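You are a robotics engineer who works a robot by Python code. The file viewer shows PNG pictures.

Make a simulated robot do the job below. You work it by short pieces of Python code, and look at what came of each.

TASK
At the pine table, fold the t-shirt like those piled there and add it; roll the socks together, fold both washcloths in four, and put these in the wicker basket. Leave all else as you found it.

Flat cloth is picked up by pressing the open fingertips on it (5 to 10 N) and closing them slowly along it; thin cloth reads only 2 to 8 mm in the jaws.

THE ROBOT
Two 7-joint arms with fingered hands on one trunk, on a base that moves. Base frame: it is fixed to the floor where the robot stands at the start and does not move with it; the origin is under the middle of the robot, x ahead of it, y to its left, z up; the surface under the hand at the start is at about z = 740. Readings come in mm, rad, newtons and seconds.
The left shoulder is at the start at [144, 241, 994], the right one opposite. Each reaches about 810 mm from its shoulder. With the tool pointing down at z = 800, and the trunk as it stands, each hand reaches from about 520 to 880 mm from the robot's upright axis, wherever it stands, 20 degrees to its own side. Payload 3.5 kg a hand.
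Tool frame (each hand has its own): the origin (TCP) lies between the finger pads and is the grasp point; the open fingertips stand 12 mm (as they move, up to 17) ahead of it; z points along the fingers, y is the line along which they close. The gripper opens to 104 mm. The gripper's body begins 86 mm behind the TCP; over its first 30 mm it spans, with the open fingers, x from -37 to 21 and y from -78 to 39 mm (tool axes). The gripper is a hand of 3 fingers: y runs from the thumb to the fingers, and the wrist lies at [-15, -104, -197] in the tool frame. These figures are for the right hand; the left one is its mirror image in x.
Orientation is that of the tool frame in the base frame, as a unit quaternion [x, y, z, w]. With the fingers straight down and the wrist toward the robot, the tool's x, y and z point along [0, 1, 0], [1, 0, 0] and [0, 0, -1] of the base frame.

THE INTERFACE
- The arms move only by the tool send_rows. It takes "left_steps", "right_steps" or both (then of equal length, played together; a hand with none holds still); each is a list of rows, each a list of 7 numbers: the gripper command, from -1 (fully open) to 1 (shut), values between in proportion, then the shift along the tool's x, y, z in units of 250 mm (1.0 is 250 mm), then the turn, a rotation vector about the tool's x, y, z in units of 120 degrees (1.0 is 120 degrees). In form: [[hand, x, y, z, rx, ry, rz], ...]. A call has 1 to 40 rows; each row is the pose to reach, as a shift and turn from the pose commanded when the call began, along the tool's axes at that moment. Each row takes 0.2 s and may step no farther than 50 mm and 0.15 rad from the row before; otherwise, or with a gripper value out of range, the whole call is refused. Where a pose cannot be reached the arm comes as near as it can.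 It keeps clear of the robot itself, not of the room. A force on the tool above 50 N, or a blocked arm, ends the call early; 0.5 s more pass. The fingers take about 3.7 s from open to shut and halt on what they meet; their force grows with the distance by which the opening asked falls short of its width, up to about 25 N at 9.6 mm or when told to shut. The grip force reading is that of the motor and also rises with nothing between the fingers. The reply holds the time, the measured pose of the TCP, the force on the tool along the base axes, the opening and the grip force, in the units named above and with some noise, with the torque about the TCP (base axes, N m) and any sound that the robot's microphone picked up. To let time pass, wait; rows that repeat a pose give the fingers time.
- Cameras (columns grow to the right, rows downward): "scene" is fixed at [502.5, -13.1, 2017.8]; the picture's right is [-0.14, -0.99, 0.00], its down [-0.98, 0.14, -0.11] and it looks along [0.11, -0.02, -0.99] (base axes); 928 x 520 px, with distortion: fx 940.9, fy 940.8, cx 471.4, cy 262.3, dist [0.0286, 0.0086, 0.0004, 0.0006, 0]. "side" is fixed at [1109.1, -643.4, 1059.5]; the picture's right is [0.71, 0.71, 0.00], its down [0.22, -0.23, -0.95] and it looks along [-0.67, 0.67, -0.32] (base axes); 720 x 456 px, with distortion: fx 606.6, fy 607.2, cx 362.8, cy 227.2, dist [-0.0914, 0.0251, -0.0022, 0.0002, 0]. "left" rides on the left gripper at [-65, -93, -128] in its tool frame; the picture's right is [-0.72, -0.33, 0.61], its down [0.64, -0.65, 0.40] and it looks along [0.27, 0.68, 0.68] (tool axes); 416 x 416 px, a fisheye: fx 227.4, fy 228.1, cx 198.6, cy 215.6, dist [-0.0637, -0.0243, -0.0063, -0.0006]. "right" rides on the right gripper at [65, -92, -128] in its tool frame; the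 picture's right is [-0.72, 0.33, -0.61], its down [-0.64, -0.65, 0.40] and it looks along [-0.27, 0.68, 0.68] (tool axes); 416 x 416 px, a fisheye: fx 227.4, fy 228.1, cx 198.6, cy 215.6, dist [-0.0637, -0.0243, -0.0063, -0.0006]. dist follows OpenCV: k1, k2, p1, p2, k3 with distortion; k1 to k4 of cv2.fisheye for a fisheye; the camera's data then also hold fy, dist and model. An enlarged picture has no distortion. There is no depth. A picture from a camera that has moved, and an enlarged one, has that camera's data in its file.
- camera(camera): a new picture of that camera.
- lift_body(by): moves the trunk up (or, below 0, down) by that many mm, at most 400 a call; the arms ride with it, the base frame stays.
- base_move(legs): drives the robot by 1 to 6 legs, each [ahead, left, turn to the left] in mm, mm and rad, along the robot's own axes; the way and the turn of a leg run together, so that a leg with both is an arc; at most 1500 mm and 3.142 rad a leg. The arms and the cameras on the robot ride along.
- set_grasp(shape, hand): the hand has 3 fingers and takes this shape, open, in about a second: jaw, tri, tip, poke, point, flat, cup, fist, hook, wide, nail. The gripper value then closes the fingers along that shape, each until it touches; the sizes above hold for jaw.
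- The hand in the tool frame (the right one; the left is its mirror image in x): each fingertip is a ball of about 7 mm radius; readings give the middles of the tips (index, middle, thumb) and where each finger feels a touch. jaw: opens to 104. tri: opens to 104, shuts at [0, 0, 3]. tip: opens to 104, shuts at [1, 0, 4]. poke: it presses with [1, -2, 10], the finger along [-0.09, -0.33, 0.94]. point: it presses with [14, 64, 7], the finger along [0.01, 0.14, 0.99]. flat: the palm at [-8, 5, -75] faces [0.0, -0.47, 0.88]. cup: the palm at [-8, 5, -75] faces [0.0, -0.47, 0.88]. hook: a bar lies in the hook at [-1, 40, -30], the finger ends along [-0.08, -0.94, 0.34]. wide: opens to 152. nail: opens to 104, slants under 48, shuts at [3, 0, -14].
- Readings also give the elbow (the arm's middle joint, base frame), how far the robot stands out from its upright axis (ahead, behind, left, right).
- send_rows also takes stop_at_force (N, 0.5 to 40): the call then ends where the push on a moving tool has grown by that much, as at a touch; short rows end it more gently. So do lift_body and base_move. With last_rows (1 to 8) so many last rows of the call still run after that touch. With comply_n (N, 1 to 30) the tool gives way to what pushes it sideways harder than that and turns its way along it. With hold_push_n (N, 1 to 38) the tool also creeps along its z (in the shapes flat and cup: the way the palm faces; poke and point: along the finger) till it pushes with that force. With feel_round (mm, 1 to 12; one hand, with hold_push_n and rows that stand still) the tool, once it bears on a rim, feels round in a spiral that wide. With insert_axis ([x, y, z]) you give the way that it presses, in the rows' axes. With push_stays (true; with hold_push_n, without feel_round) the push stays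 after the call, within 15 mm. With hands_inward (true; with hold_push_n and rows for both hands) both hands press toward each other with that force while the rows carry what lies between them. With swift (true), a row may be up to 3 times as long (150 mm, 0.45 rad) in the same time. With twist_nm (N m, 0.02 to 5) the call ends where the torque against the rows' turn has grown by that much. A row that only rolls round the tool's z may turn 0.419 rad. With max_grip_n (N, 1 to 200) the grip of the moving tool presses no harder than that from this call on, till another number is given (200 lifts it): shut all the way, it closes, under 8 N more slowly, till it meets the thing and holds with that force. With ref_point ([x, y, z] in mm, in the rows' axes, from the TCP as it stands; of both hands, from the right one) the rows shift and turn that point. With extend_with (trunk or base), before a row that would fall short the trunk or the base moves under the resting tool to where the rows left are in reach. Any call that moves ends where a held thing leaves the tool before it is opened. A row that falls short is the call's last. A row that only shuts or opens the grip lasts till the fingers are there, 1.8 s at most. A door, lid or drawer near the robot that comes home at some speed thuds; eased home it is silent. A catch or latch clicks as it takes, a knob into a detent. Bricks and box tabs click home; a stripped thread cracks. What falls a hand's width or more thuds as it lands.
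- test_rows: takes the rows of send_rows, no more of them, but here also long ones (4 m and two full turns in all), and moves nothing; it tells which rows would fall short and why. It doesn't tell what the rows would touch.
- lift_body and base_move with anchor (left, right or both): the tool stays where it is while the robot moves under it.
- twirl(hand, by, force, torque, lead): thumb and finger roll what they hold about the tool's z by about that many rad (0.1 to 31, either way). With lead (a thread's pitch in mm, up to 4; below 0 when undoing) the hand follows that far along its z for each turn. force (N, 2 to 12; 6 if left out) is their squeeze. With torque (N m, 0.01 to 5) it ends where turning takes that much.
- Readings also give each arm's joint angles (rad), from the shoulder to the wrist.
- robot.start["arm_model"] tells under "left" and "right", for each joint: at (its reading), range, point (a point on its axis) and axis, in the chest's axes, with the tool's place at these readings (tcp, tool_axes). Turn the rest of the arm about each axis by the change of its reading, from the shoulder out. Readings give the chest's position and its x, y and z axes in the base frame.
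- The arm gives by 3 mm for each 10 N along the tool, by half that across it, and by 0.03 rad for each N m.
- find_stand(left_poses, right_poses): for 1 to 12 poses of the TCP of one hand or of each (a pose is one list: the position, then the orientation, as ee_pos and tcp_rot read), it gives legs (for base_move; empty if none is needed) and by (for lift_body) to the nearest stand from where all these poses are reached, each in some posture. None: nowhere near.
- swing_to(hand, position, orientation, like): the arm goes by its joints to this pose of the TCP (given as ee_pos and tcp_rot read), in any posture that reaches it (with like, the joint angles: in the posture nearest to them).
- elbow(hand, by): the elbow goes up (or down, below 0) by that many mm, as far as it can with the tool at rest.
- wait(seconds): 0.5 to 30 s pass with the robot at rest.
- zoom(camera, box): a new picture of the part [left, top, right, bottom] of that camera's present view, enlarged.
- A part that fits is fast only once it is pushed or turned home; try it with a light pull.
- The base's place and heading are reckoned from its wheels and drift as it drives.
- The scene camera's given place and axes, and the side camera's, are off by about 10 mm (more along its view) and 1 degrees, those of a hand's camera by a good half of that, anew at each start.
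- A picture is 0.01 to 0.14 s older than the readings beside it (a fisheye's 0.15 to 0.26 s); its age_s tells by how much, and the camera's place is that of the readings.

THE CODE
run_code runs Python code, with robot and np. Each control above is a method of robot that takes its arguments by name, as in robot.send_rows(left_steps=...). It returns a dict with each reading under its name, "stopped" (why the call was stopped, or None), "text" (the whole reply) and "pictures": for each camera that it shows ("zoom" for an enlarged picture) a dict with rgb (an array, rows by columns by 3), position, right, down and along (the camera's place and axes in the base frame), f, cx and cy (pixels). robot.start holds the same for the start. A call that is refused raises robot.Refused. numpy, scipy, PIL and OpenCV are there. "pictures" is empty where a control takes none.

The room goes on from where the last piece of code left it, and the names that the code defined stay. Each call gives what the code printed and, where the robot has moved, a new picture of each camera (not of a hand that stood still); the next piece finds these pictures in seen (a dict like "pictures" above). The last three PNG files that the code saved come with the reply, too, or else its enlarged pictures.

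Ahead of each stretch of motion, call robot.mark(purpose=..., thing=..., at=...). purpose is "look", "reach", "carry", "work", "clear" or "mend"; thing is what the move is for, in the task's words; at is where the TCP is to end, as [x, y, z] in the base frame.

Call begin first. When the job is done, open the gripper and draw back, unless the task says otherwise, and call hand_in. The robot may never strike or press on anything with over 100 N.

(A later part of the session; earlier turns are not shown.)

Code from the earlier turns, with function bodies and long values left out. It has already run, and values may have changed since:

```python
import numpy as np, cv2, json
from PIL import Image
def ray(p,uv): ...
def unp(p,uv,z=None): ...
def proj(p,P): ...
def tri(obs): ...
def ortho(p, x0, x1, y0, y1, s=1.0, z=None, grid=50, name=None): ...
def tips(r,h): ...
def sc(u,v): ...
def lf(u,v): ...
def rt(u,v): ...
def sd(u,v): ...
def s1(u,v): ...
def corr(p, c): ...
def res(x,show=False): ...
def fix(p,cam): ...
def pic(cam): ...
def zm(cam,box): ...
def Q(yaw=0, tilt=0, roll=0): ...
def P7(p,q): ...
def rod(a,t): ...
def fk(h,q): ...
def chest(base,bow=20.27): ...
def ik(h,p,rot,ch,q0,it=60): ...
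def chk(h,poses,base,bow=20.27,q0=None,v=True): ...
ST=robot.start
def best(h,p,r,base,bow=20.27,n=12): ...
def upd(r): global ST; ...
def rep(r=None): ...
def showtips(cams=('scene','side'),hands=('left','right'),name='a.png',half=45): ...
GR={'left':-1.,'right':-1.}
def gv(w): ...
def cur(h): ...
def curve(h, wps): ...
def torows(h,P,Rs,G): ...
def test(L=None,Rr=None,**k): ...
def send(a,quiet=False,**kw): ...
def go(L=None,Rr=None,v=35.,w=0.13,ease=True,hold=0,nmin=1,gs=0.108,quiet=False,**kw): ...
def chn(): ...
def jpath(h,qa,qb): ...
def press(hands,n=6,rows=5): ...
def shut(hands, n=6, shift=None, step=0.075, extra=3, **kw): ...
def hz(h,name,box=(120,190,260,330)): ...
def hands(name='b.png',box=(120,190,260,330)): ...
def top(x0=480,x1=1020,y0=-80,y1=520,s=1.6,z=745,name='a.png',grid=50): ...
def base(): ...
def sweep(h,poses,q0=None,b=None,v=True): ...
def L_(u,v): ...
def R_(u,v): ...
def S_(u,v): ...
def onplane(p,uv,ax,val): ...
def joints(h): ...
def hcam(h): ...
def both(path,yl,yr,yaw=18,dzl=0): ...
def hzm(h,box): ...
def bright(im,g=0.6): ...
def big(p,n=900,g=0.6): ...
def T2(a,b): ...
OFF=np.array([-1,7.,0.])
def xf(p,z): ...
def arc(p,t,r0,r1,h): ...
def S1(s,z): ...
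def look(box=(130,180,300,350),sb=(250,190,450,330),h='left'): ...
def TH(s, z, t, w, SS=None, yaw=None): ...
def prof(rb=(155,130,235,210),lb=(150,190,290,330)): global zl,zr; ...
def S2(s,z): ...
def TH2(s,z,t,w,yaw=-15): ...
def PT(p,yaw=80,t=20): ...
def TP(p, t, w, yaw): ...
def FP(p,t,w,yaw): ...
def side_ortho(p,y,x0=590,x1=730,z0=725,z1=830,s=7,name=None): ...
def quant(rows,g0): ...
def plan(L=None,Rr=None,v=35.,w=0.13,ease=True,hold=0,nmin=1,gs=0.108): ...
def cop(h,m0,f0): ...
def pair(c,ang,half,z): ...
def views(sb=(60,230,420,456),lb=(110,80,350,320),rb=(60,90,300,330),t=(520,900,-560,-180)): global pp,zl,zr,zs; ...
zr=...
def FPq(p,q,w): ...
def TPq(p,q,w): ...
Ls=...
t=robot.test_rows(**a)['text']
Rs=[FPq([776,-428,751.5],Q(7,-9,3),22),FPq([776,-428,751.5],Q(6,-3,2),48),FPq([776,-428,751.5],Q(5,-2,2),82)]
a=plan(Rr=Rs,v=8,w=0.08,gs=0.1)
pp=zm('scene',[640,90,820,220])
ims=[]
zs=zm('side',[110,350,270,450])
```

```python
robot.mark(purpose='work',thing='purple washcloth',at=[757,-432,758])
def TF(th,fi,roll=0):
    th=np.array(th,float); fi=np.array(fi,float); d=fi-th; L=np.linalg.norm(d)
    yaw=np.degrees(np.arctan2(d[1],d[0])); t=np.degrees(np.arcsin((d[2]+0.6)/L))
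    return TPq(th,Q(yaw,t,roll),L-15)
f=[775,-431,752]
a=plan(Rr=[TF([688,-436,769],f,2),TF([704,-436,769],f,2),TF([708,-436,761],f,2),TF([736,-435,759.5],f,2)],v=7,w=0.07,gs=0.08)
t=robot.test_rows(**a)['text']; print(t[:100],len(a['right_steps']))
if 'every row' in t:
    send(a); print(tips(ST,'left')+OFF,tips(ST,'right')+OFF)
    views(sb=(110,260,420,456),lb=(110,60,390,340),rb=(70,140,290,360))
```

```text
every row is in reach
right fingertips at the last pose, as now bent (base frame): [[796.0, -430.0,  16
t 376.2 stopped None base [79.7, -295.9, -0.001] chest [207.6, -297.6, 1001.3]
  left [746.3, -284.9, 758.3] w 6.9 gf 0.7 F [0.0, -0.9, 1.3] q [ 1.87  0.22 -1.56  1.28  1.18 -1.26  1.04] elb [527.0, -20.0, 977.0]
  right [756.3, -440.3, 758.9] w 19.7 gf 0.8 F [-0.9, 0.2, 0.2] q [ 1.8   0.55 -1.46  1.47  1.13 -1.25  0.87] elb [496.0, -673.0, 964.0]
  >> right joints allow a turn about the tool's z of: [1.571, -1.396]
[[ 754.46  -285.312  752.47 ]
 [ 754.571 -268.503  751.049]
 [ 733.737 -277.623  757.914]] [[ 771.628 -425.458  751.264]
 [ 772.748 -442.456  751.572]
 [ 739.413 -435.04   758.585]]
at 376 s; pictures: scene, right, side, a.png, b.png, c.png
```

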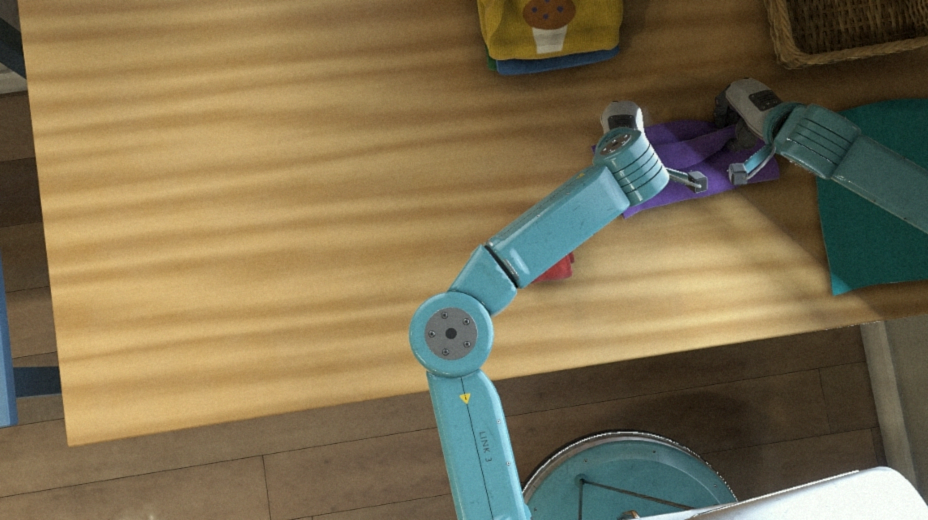

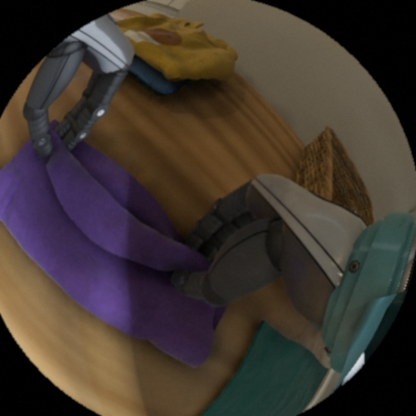

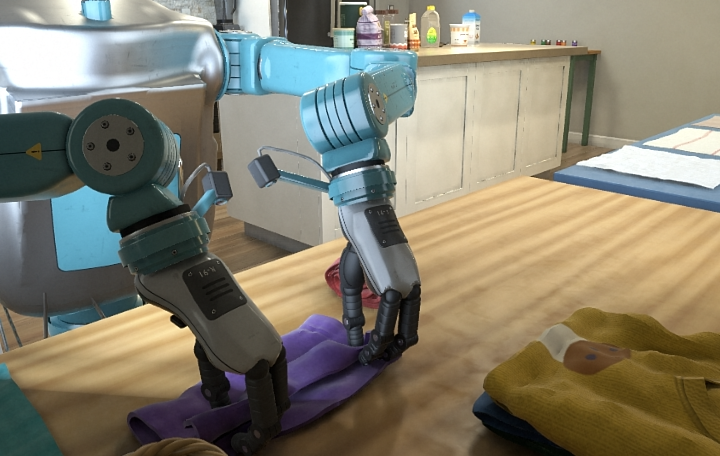

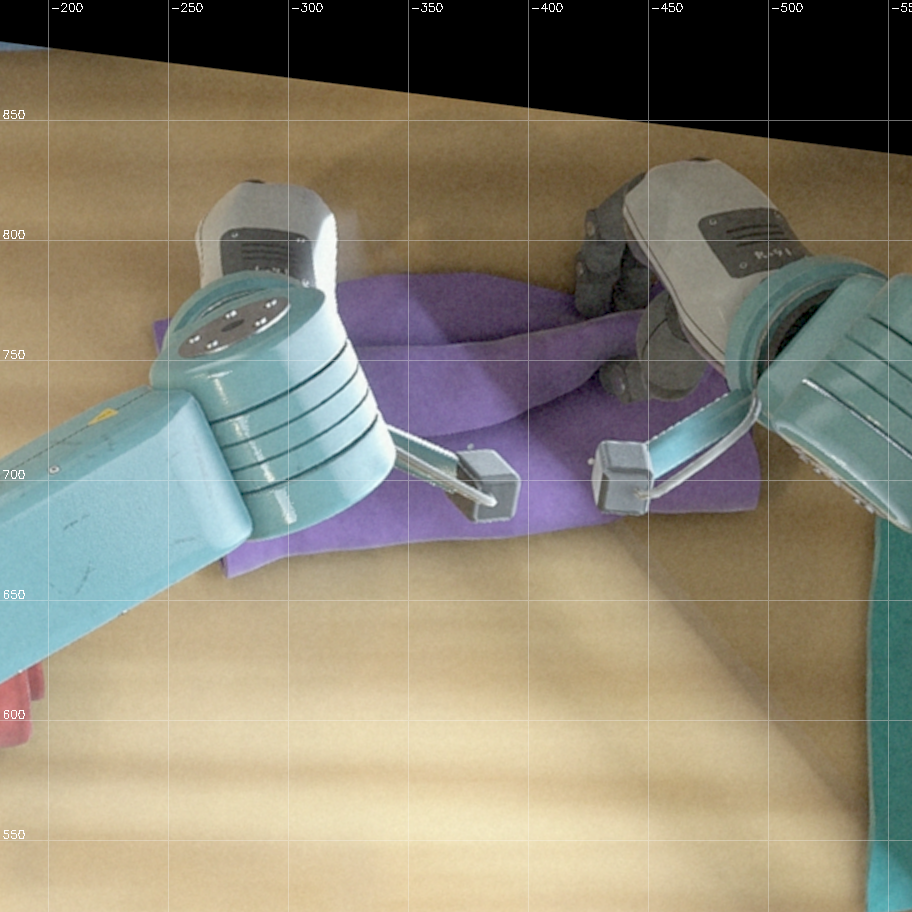

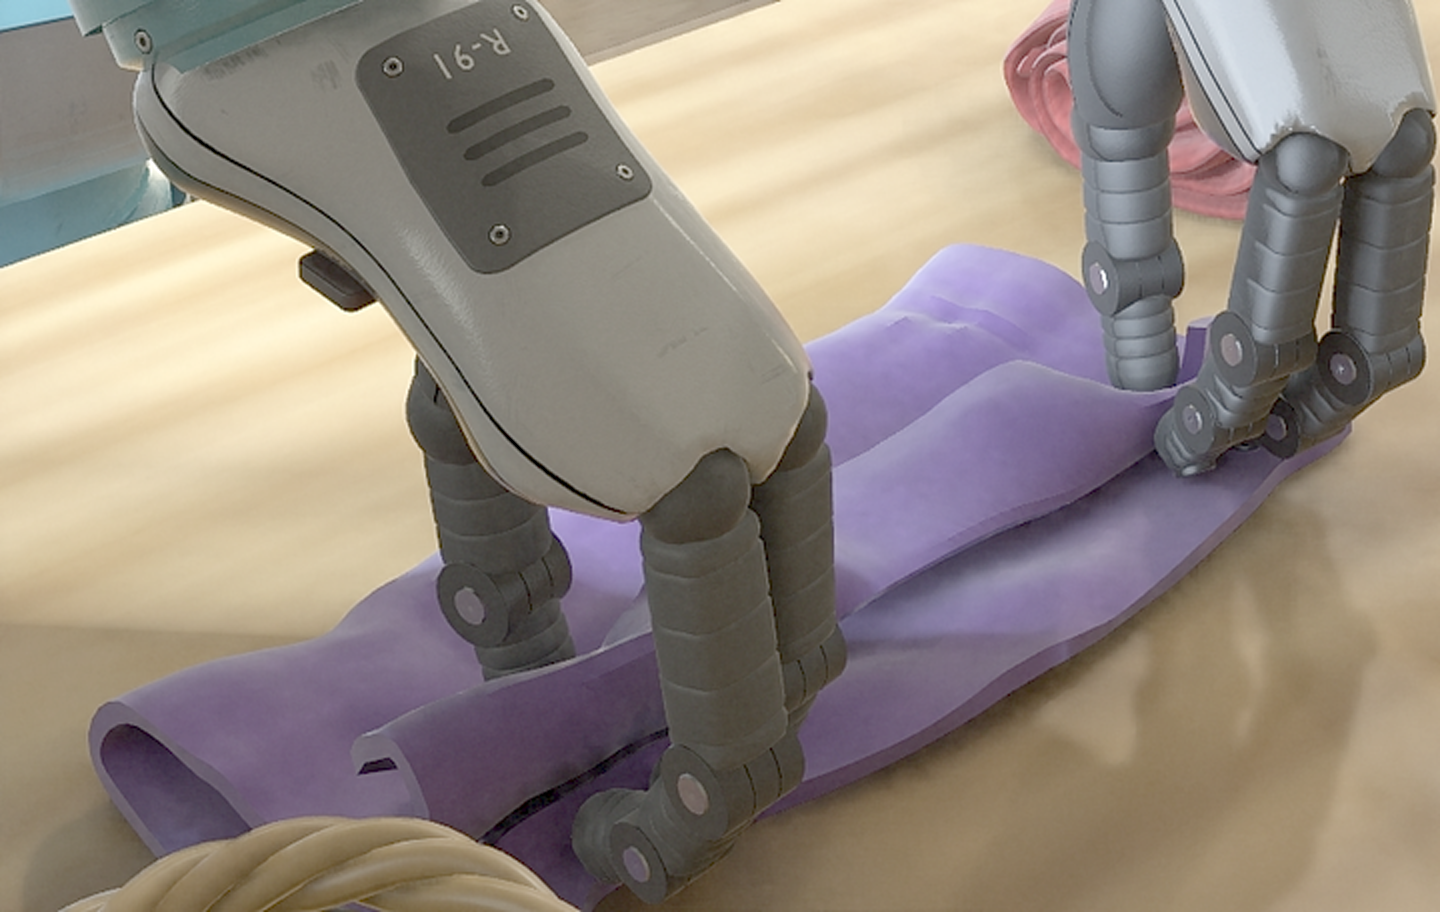

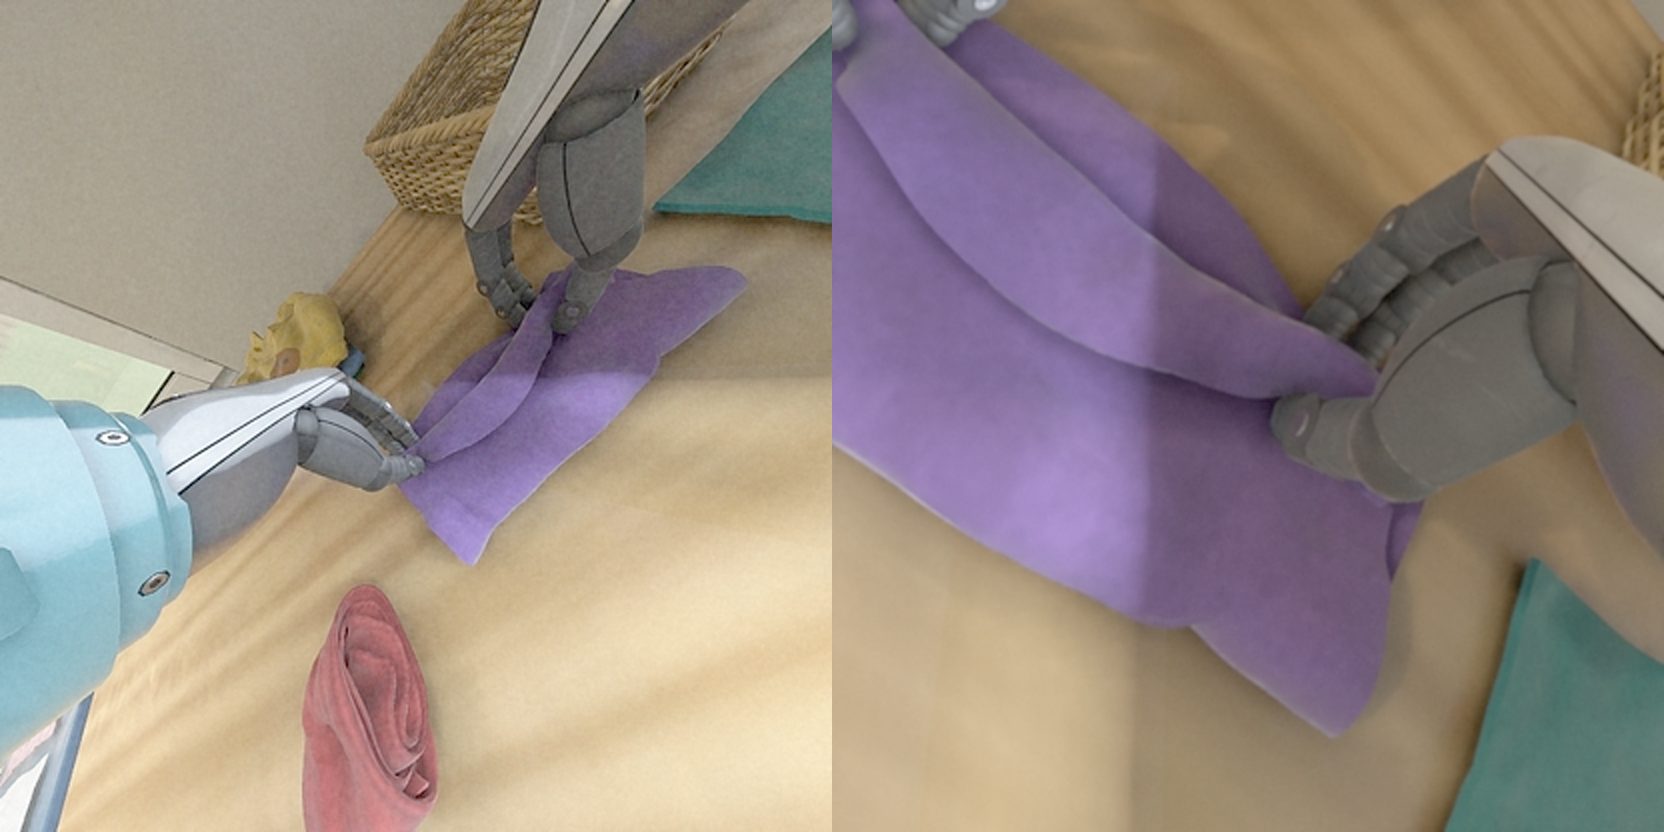

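```python
Ls=[TPq([735,-278,758.5],Q(-4,2,-3),28),TPq([742,-278,761],Q(-2,9,-3),42),TPq([758,-278,766],Q(-2,10,-3),42),TPq([772,-278,764],Q(-2,10,-3),42),TPq([782,-278,759],Q(-2,10,-3),42)]
Rs=[TPq([740,-435,759],Q(6,2,3),34),TPq([748,-435,761],Q(6,9,3),42),TPq([766,-435,767],Q(6,10,3),42),TPq([784,-435,765],Q(6,10,3),42),TPq([797,-435,759],Q(6,10,3),42)]
a=plan(L=Ls,Rr=Rs,v=8,w=0.07,gs=0.09)
t=robot.test_rows(**a)['text']; print(t[:100],len(a['right_steps']))
if 'every row' in t:
    send(a); print(tips(ST,'left')+OFF,tips(ST,'right')+OFF)
    views(sb=(130,260,440,456),lb=(130,110,400,380),rb=(30,140,290,400))
```

```text
every row is in reach
left fingertips at the last pose, as now bent (base frame): [[822.0, -293.0, 7 15
t 379.5 stopped None base [79.7, -295.9, -0.001] chest [208.3, -297.6, 1000.2]
  left [811.2, -285.9, 766.3] w 39.7 gf 0.2 F [-0.3, 0.1, 0.1] q [ 1.86  0.22 -1.64  1.33  0.76 -1.1   1.32] elb [527.0, -20.0, 971.0]
  right [825.8, -438.8, 765.9] w 40.5 gf 0.0 F [-0.5, 0.3, -0.7] q [ 1.77  0.56 -1.5   1.44  0.82 -0.97  0.99] elb [494.0, -674.0, 954.0]
  >> left joints allow a turn about the tool's z of: [1.396, -1.047] | right joints allow a turn about the tool's z of: [1.571, -1.396]
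[[ 838.822 -285.775  766.875]
 [ 838.644 -267.71   767.149]
 [ 782.085 -278.14   758.77 ]] [[ 851.789 -422.082  766.029]
 [ 854.461 -439.3    765.804]
 [ 796.455 -434.64   757.997]]
at 380 s; pictures: scene, right, left, side, a.png, b.png, c.png
```

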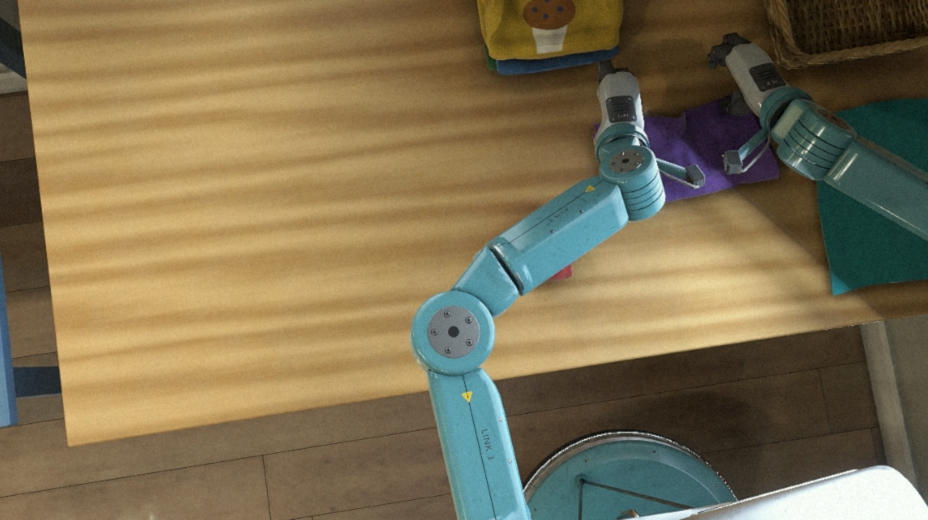

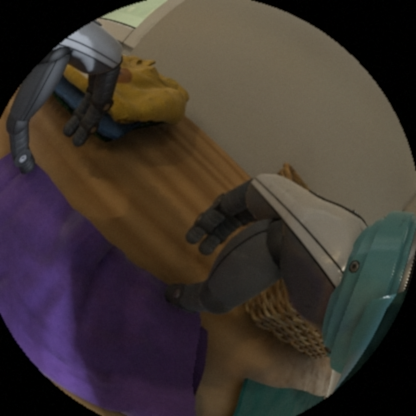

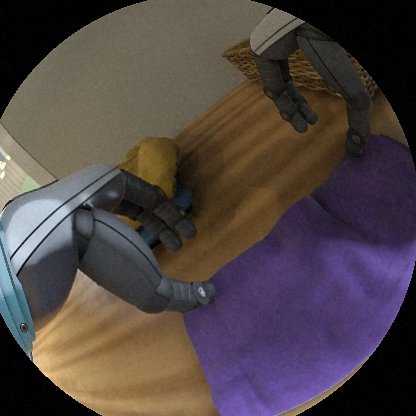

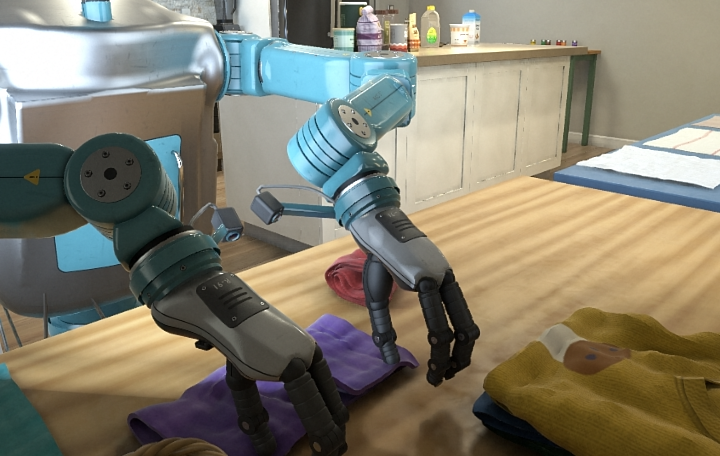

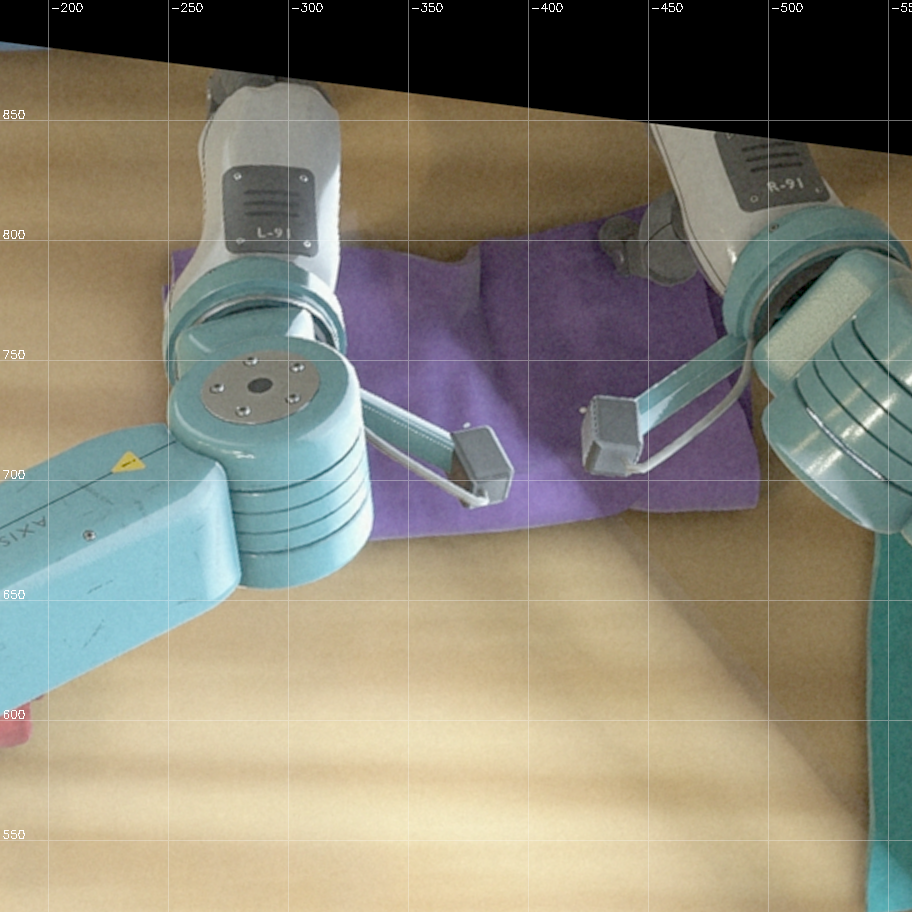

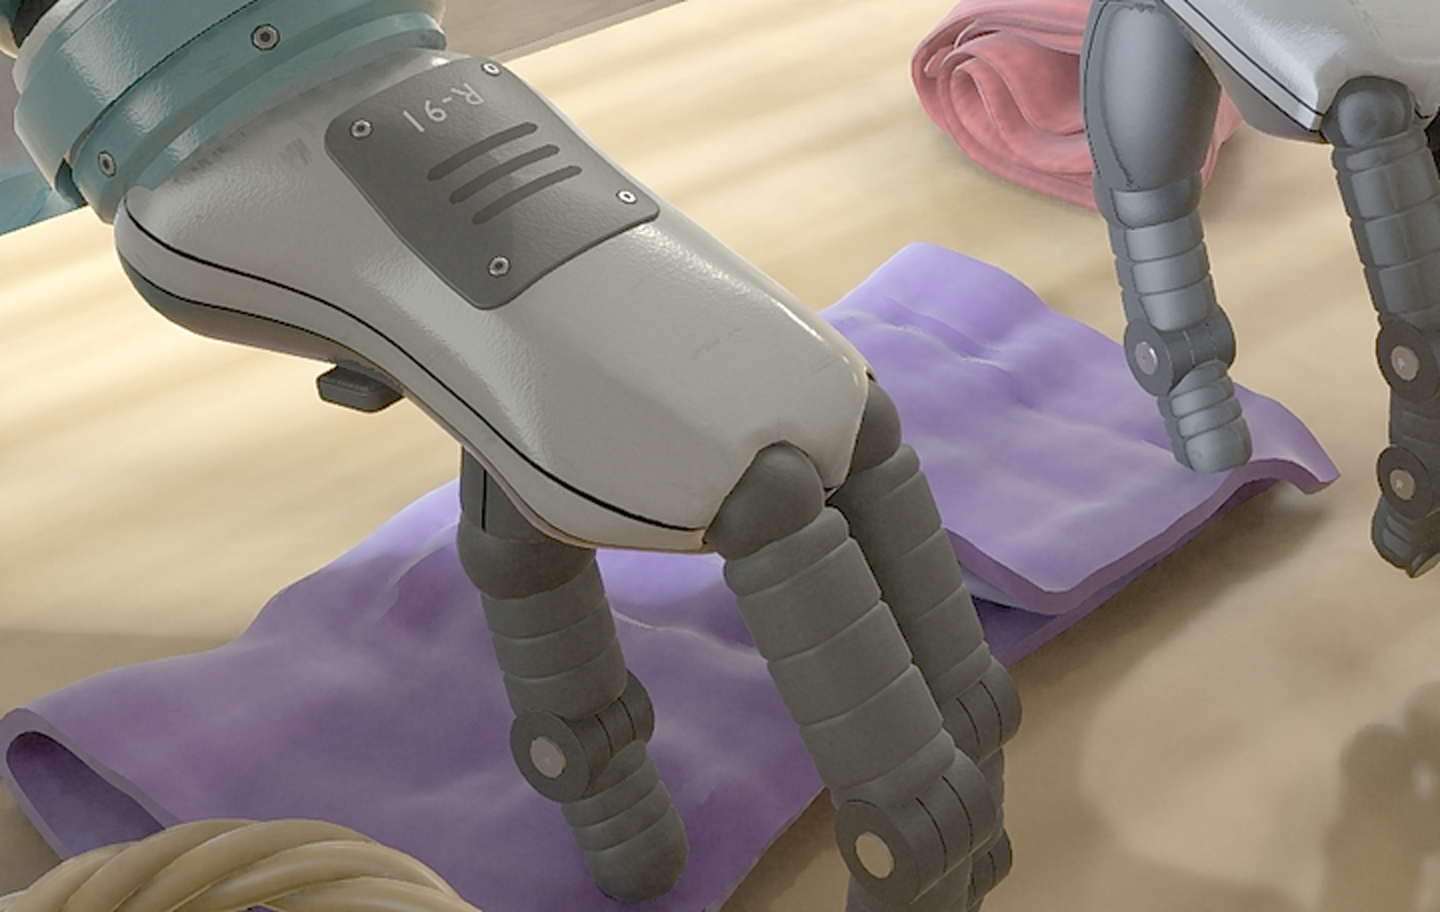

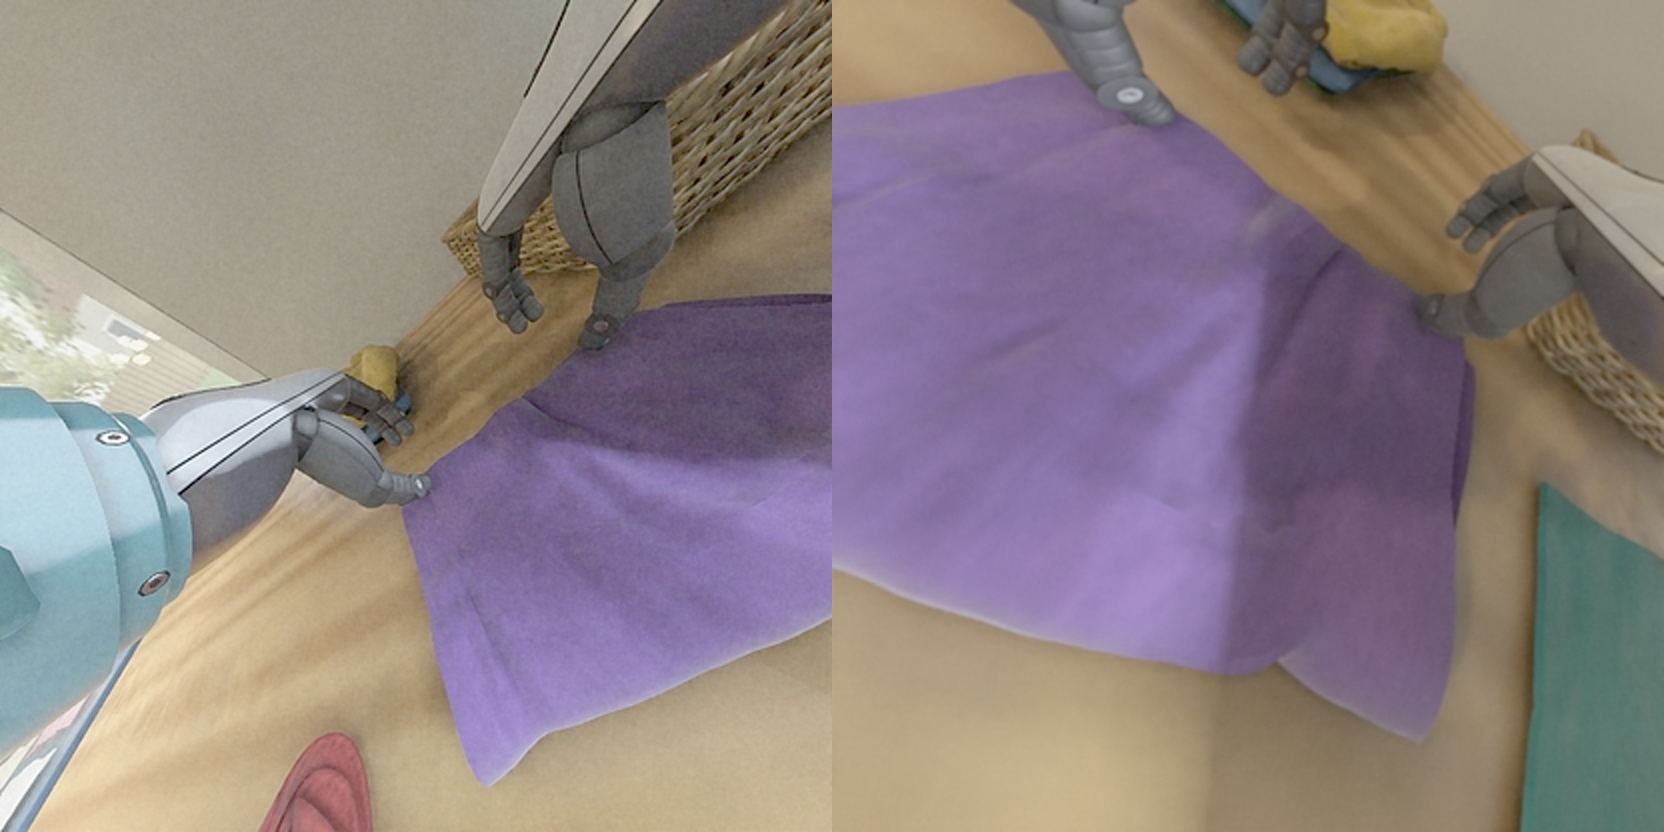

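```python
Ls=[TPq([782,-278,755.5],Q(-2,10,-3),40),TPq([779,-272,755.5],Q(-2,10,-3),40),TPq([776,-272,775],Q(-6,8,-3),40)]
Rs=[TPq([796,-435,754],Q(6,10,3),40),TPq([783,-444,754.5],Q(6,10,3),40),TPq([780,-444,775],Q(10,8,3),40)]
for x,h in((Ls,'left'),(Rs,'right')):
    for i in range(3): x[i]=(x[i][0],x[i][1],GR[h])
go(L=Ls[:2],Rr=Rs[:2],v=5,quiet=True)
robot.mark(purpose='clear',thing='purple washcloth',at=[740,-520,840])
go(L=[Ls[2],([740,-215,840],Q(-40,0),gv(56))],Rr=[Rs[2],([730,-505,840],Q(45,0),gv(56))],v=25)
views(sb=(90,270,440,456),lb=(130,60,400,330),rb=(30,60,290,320))
```

```text
t 383.2 stopped None base [79.7, -295.9, -0.001] chest [208.2, -297.5, 1000.3]
  left [741.2, -221.4, 840.5] w 54.4 gf 0.0 F [0.2, -0.7, 0.2] q [ 2.01  0.55 -1.55  1.56  1.42 -1.03  0.37] elb [499.0, 76.0, 1018.0]
  right [730.0, -511.3, 840.2] w 55.0 gf 0.0 F [-0.1, 0.5, -0.5] q [ 1.91  0.88 -1.4   1.6   1.61 -1.08 -0.08] elb [439.0, -754.0, 995.0]
  >> left joints allow a turn about the tool's z of: [1.222, -2.269] | right joints allow a turn about the tool's z of: [3.142, -1.396]
at 383 s; pictures: scene, right, left, side, a.png, b.png, c.png
```

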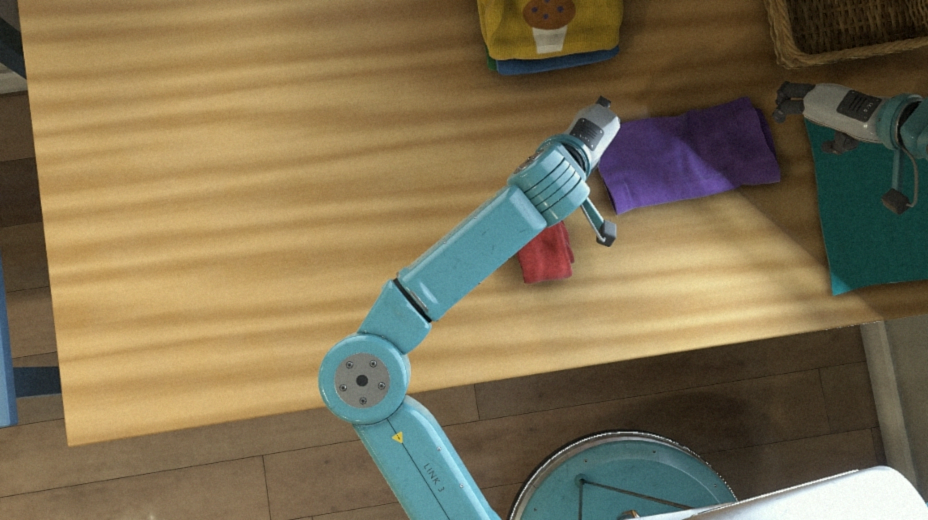

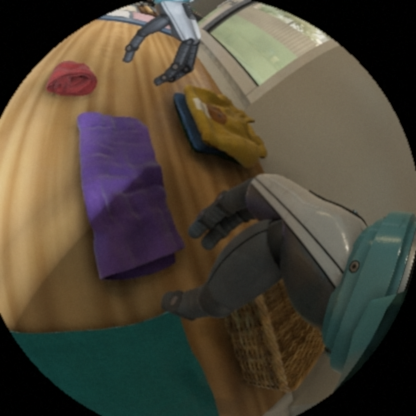

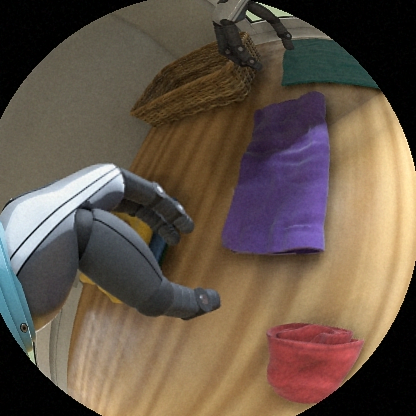

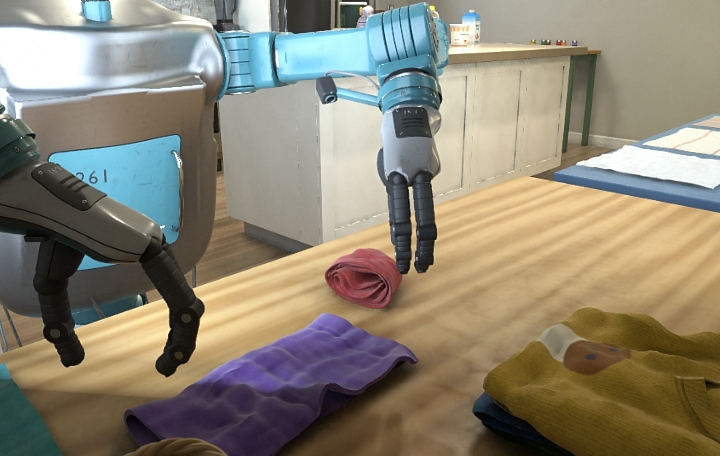

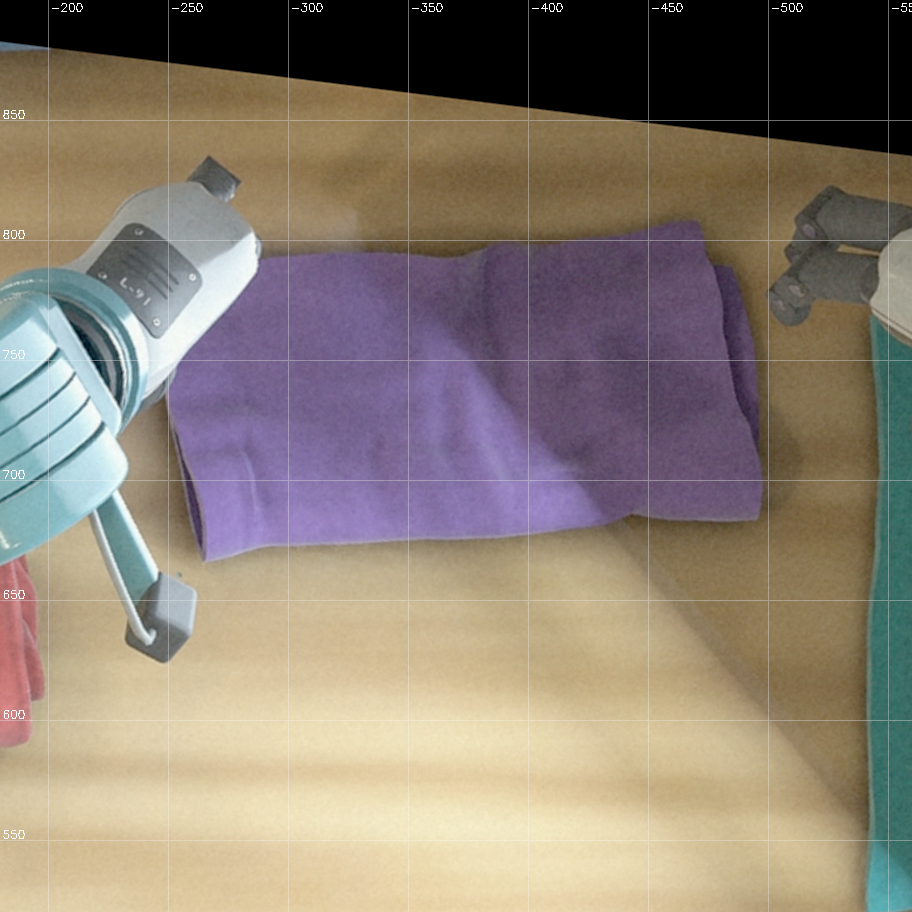

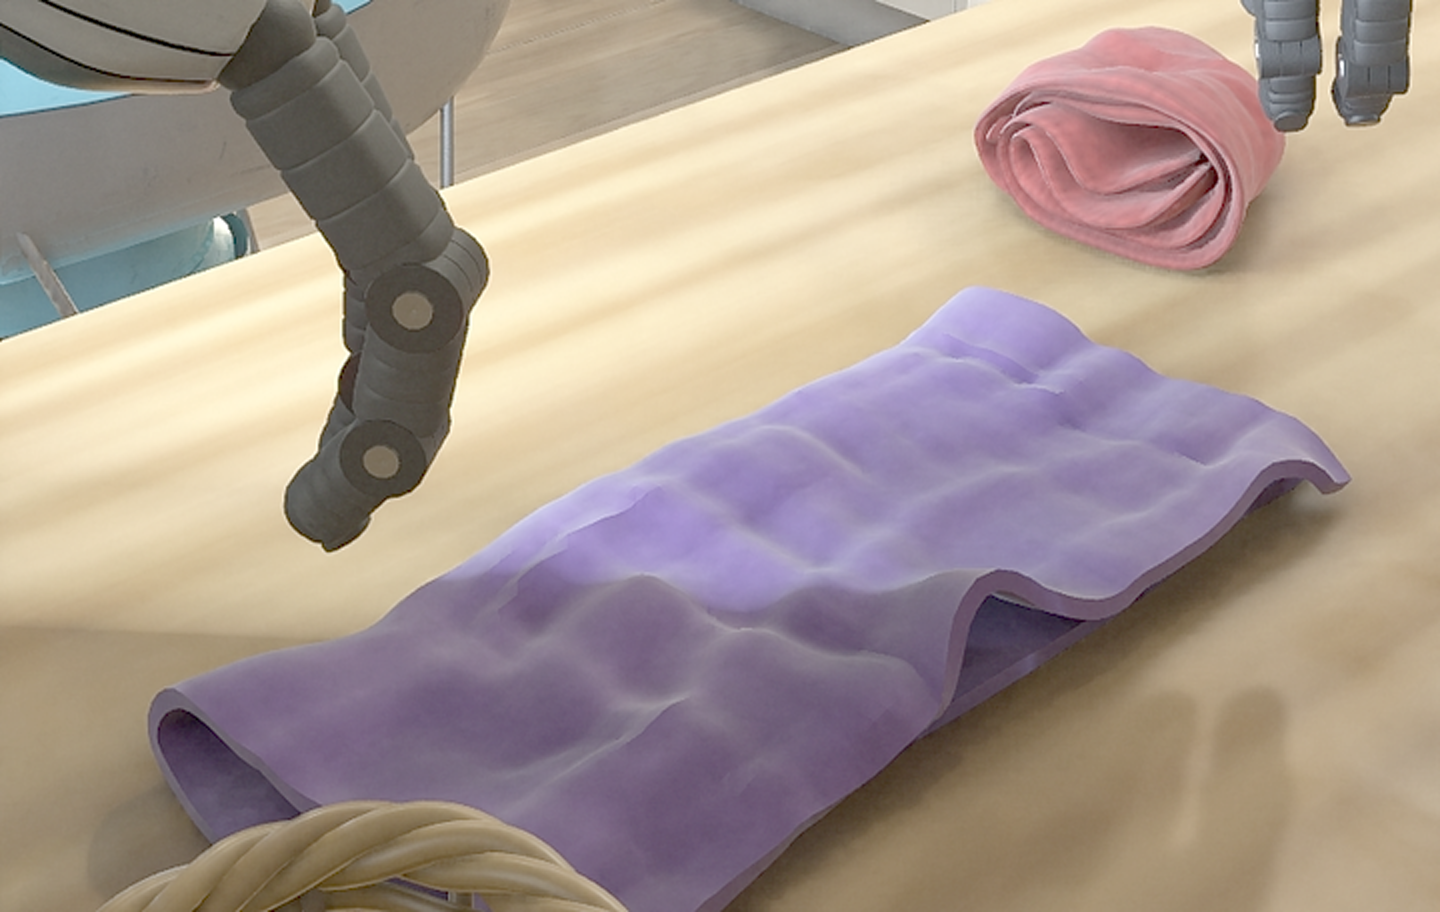

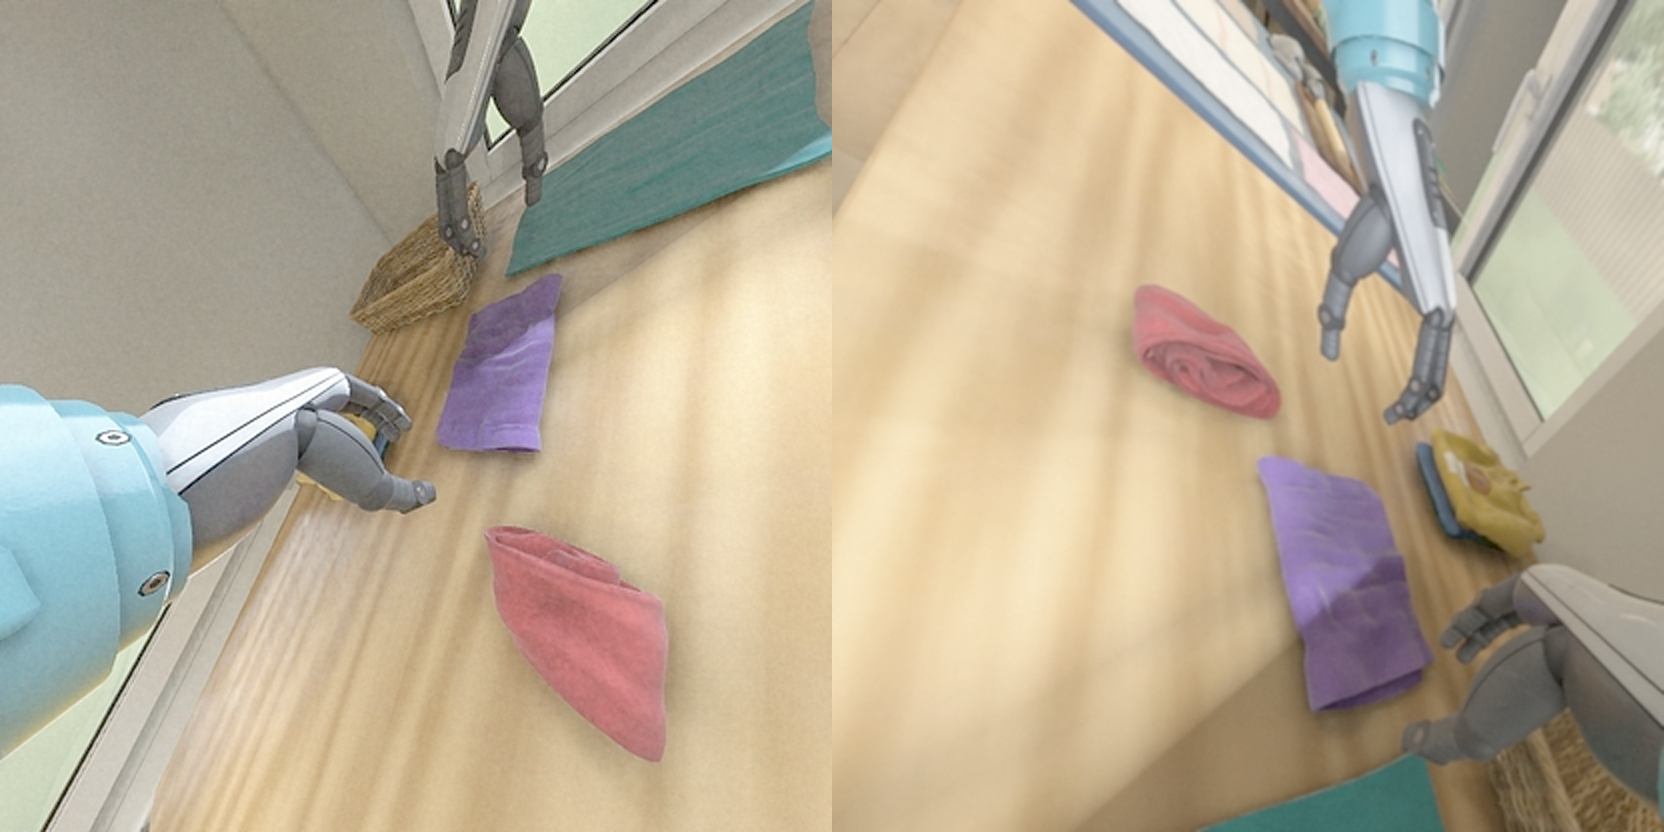

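```python
robot.mark(purpose='reach',thing='purple washcloth',at=[729,-372,758])
a=plan(Rr=[([729,-410,815],Q(80,1),gv(62)),([729,-373,785],Q(94,1),gv(62)),([729,-372,764],Q(94,1),gv(62))],
       L=[([700,-160,860],Q(-35,0),GR['left'])],v=25,w=0.13)
t=robot.test_rows(**a)['text']; print(t[:100],len(a['right_steps']))
if 'every row' in t:
    send(a,quiet=True)
    m0=np.array(ST['right_moment']); f0=np.array(ST['right_wrist_force'])
    press(['right'],n=7)
    print(cop('right',m0,f0)); print(tips(ST,'right')+OFF)
    views(sb=(90,270,440,456),lb=(160,60,340,240),rb=(60,130,300,370))
```

```text
every row is in reach
left fingertips at the last pose, as now bent (base frame): [[725.0, -192.0, 8 10
t 386.8 stopped None base [79.7, -295.9, -0.001] chest [207.2, -297.6, 1001.4]
  left [701.1, -167.1, 860.1] w 54.4 gf 0.1 F [0.6, -0.5, 0.3] q [ 2.05  0.77 -1.52  1.8   1.4  -1.1   0.49] elb [463.0, 131.0, 1025.0]
  right [730.0, -378.4, 757.4] w 61.1 gf 0.0 F [-0.5, -0.1, 6.8] q [ 1.72  0.39 -1.32  1.05  1.9  -1.28 -1.08] elb [511.0, -626.0, 944.0]
  >> right joints allow a turn about the tool's z of: [3.491, -0.524]
(-12.1, array([-0.4, -0.6,  7. ]))
[[ 720.761 -334.296  753.847]
 [ 737.694 -332.743  753.966]
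 [ 731.477 -410.647  753.213]]
at 387 s; pictures: scene, right, left, side, a.png, b.png, c.png
```

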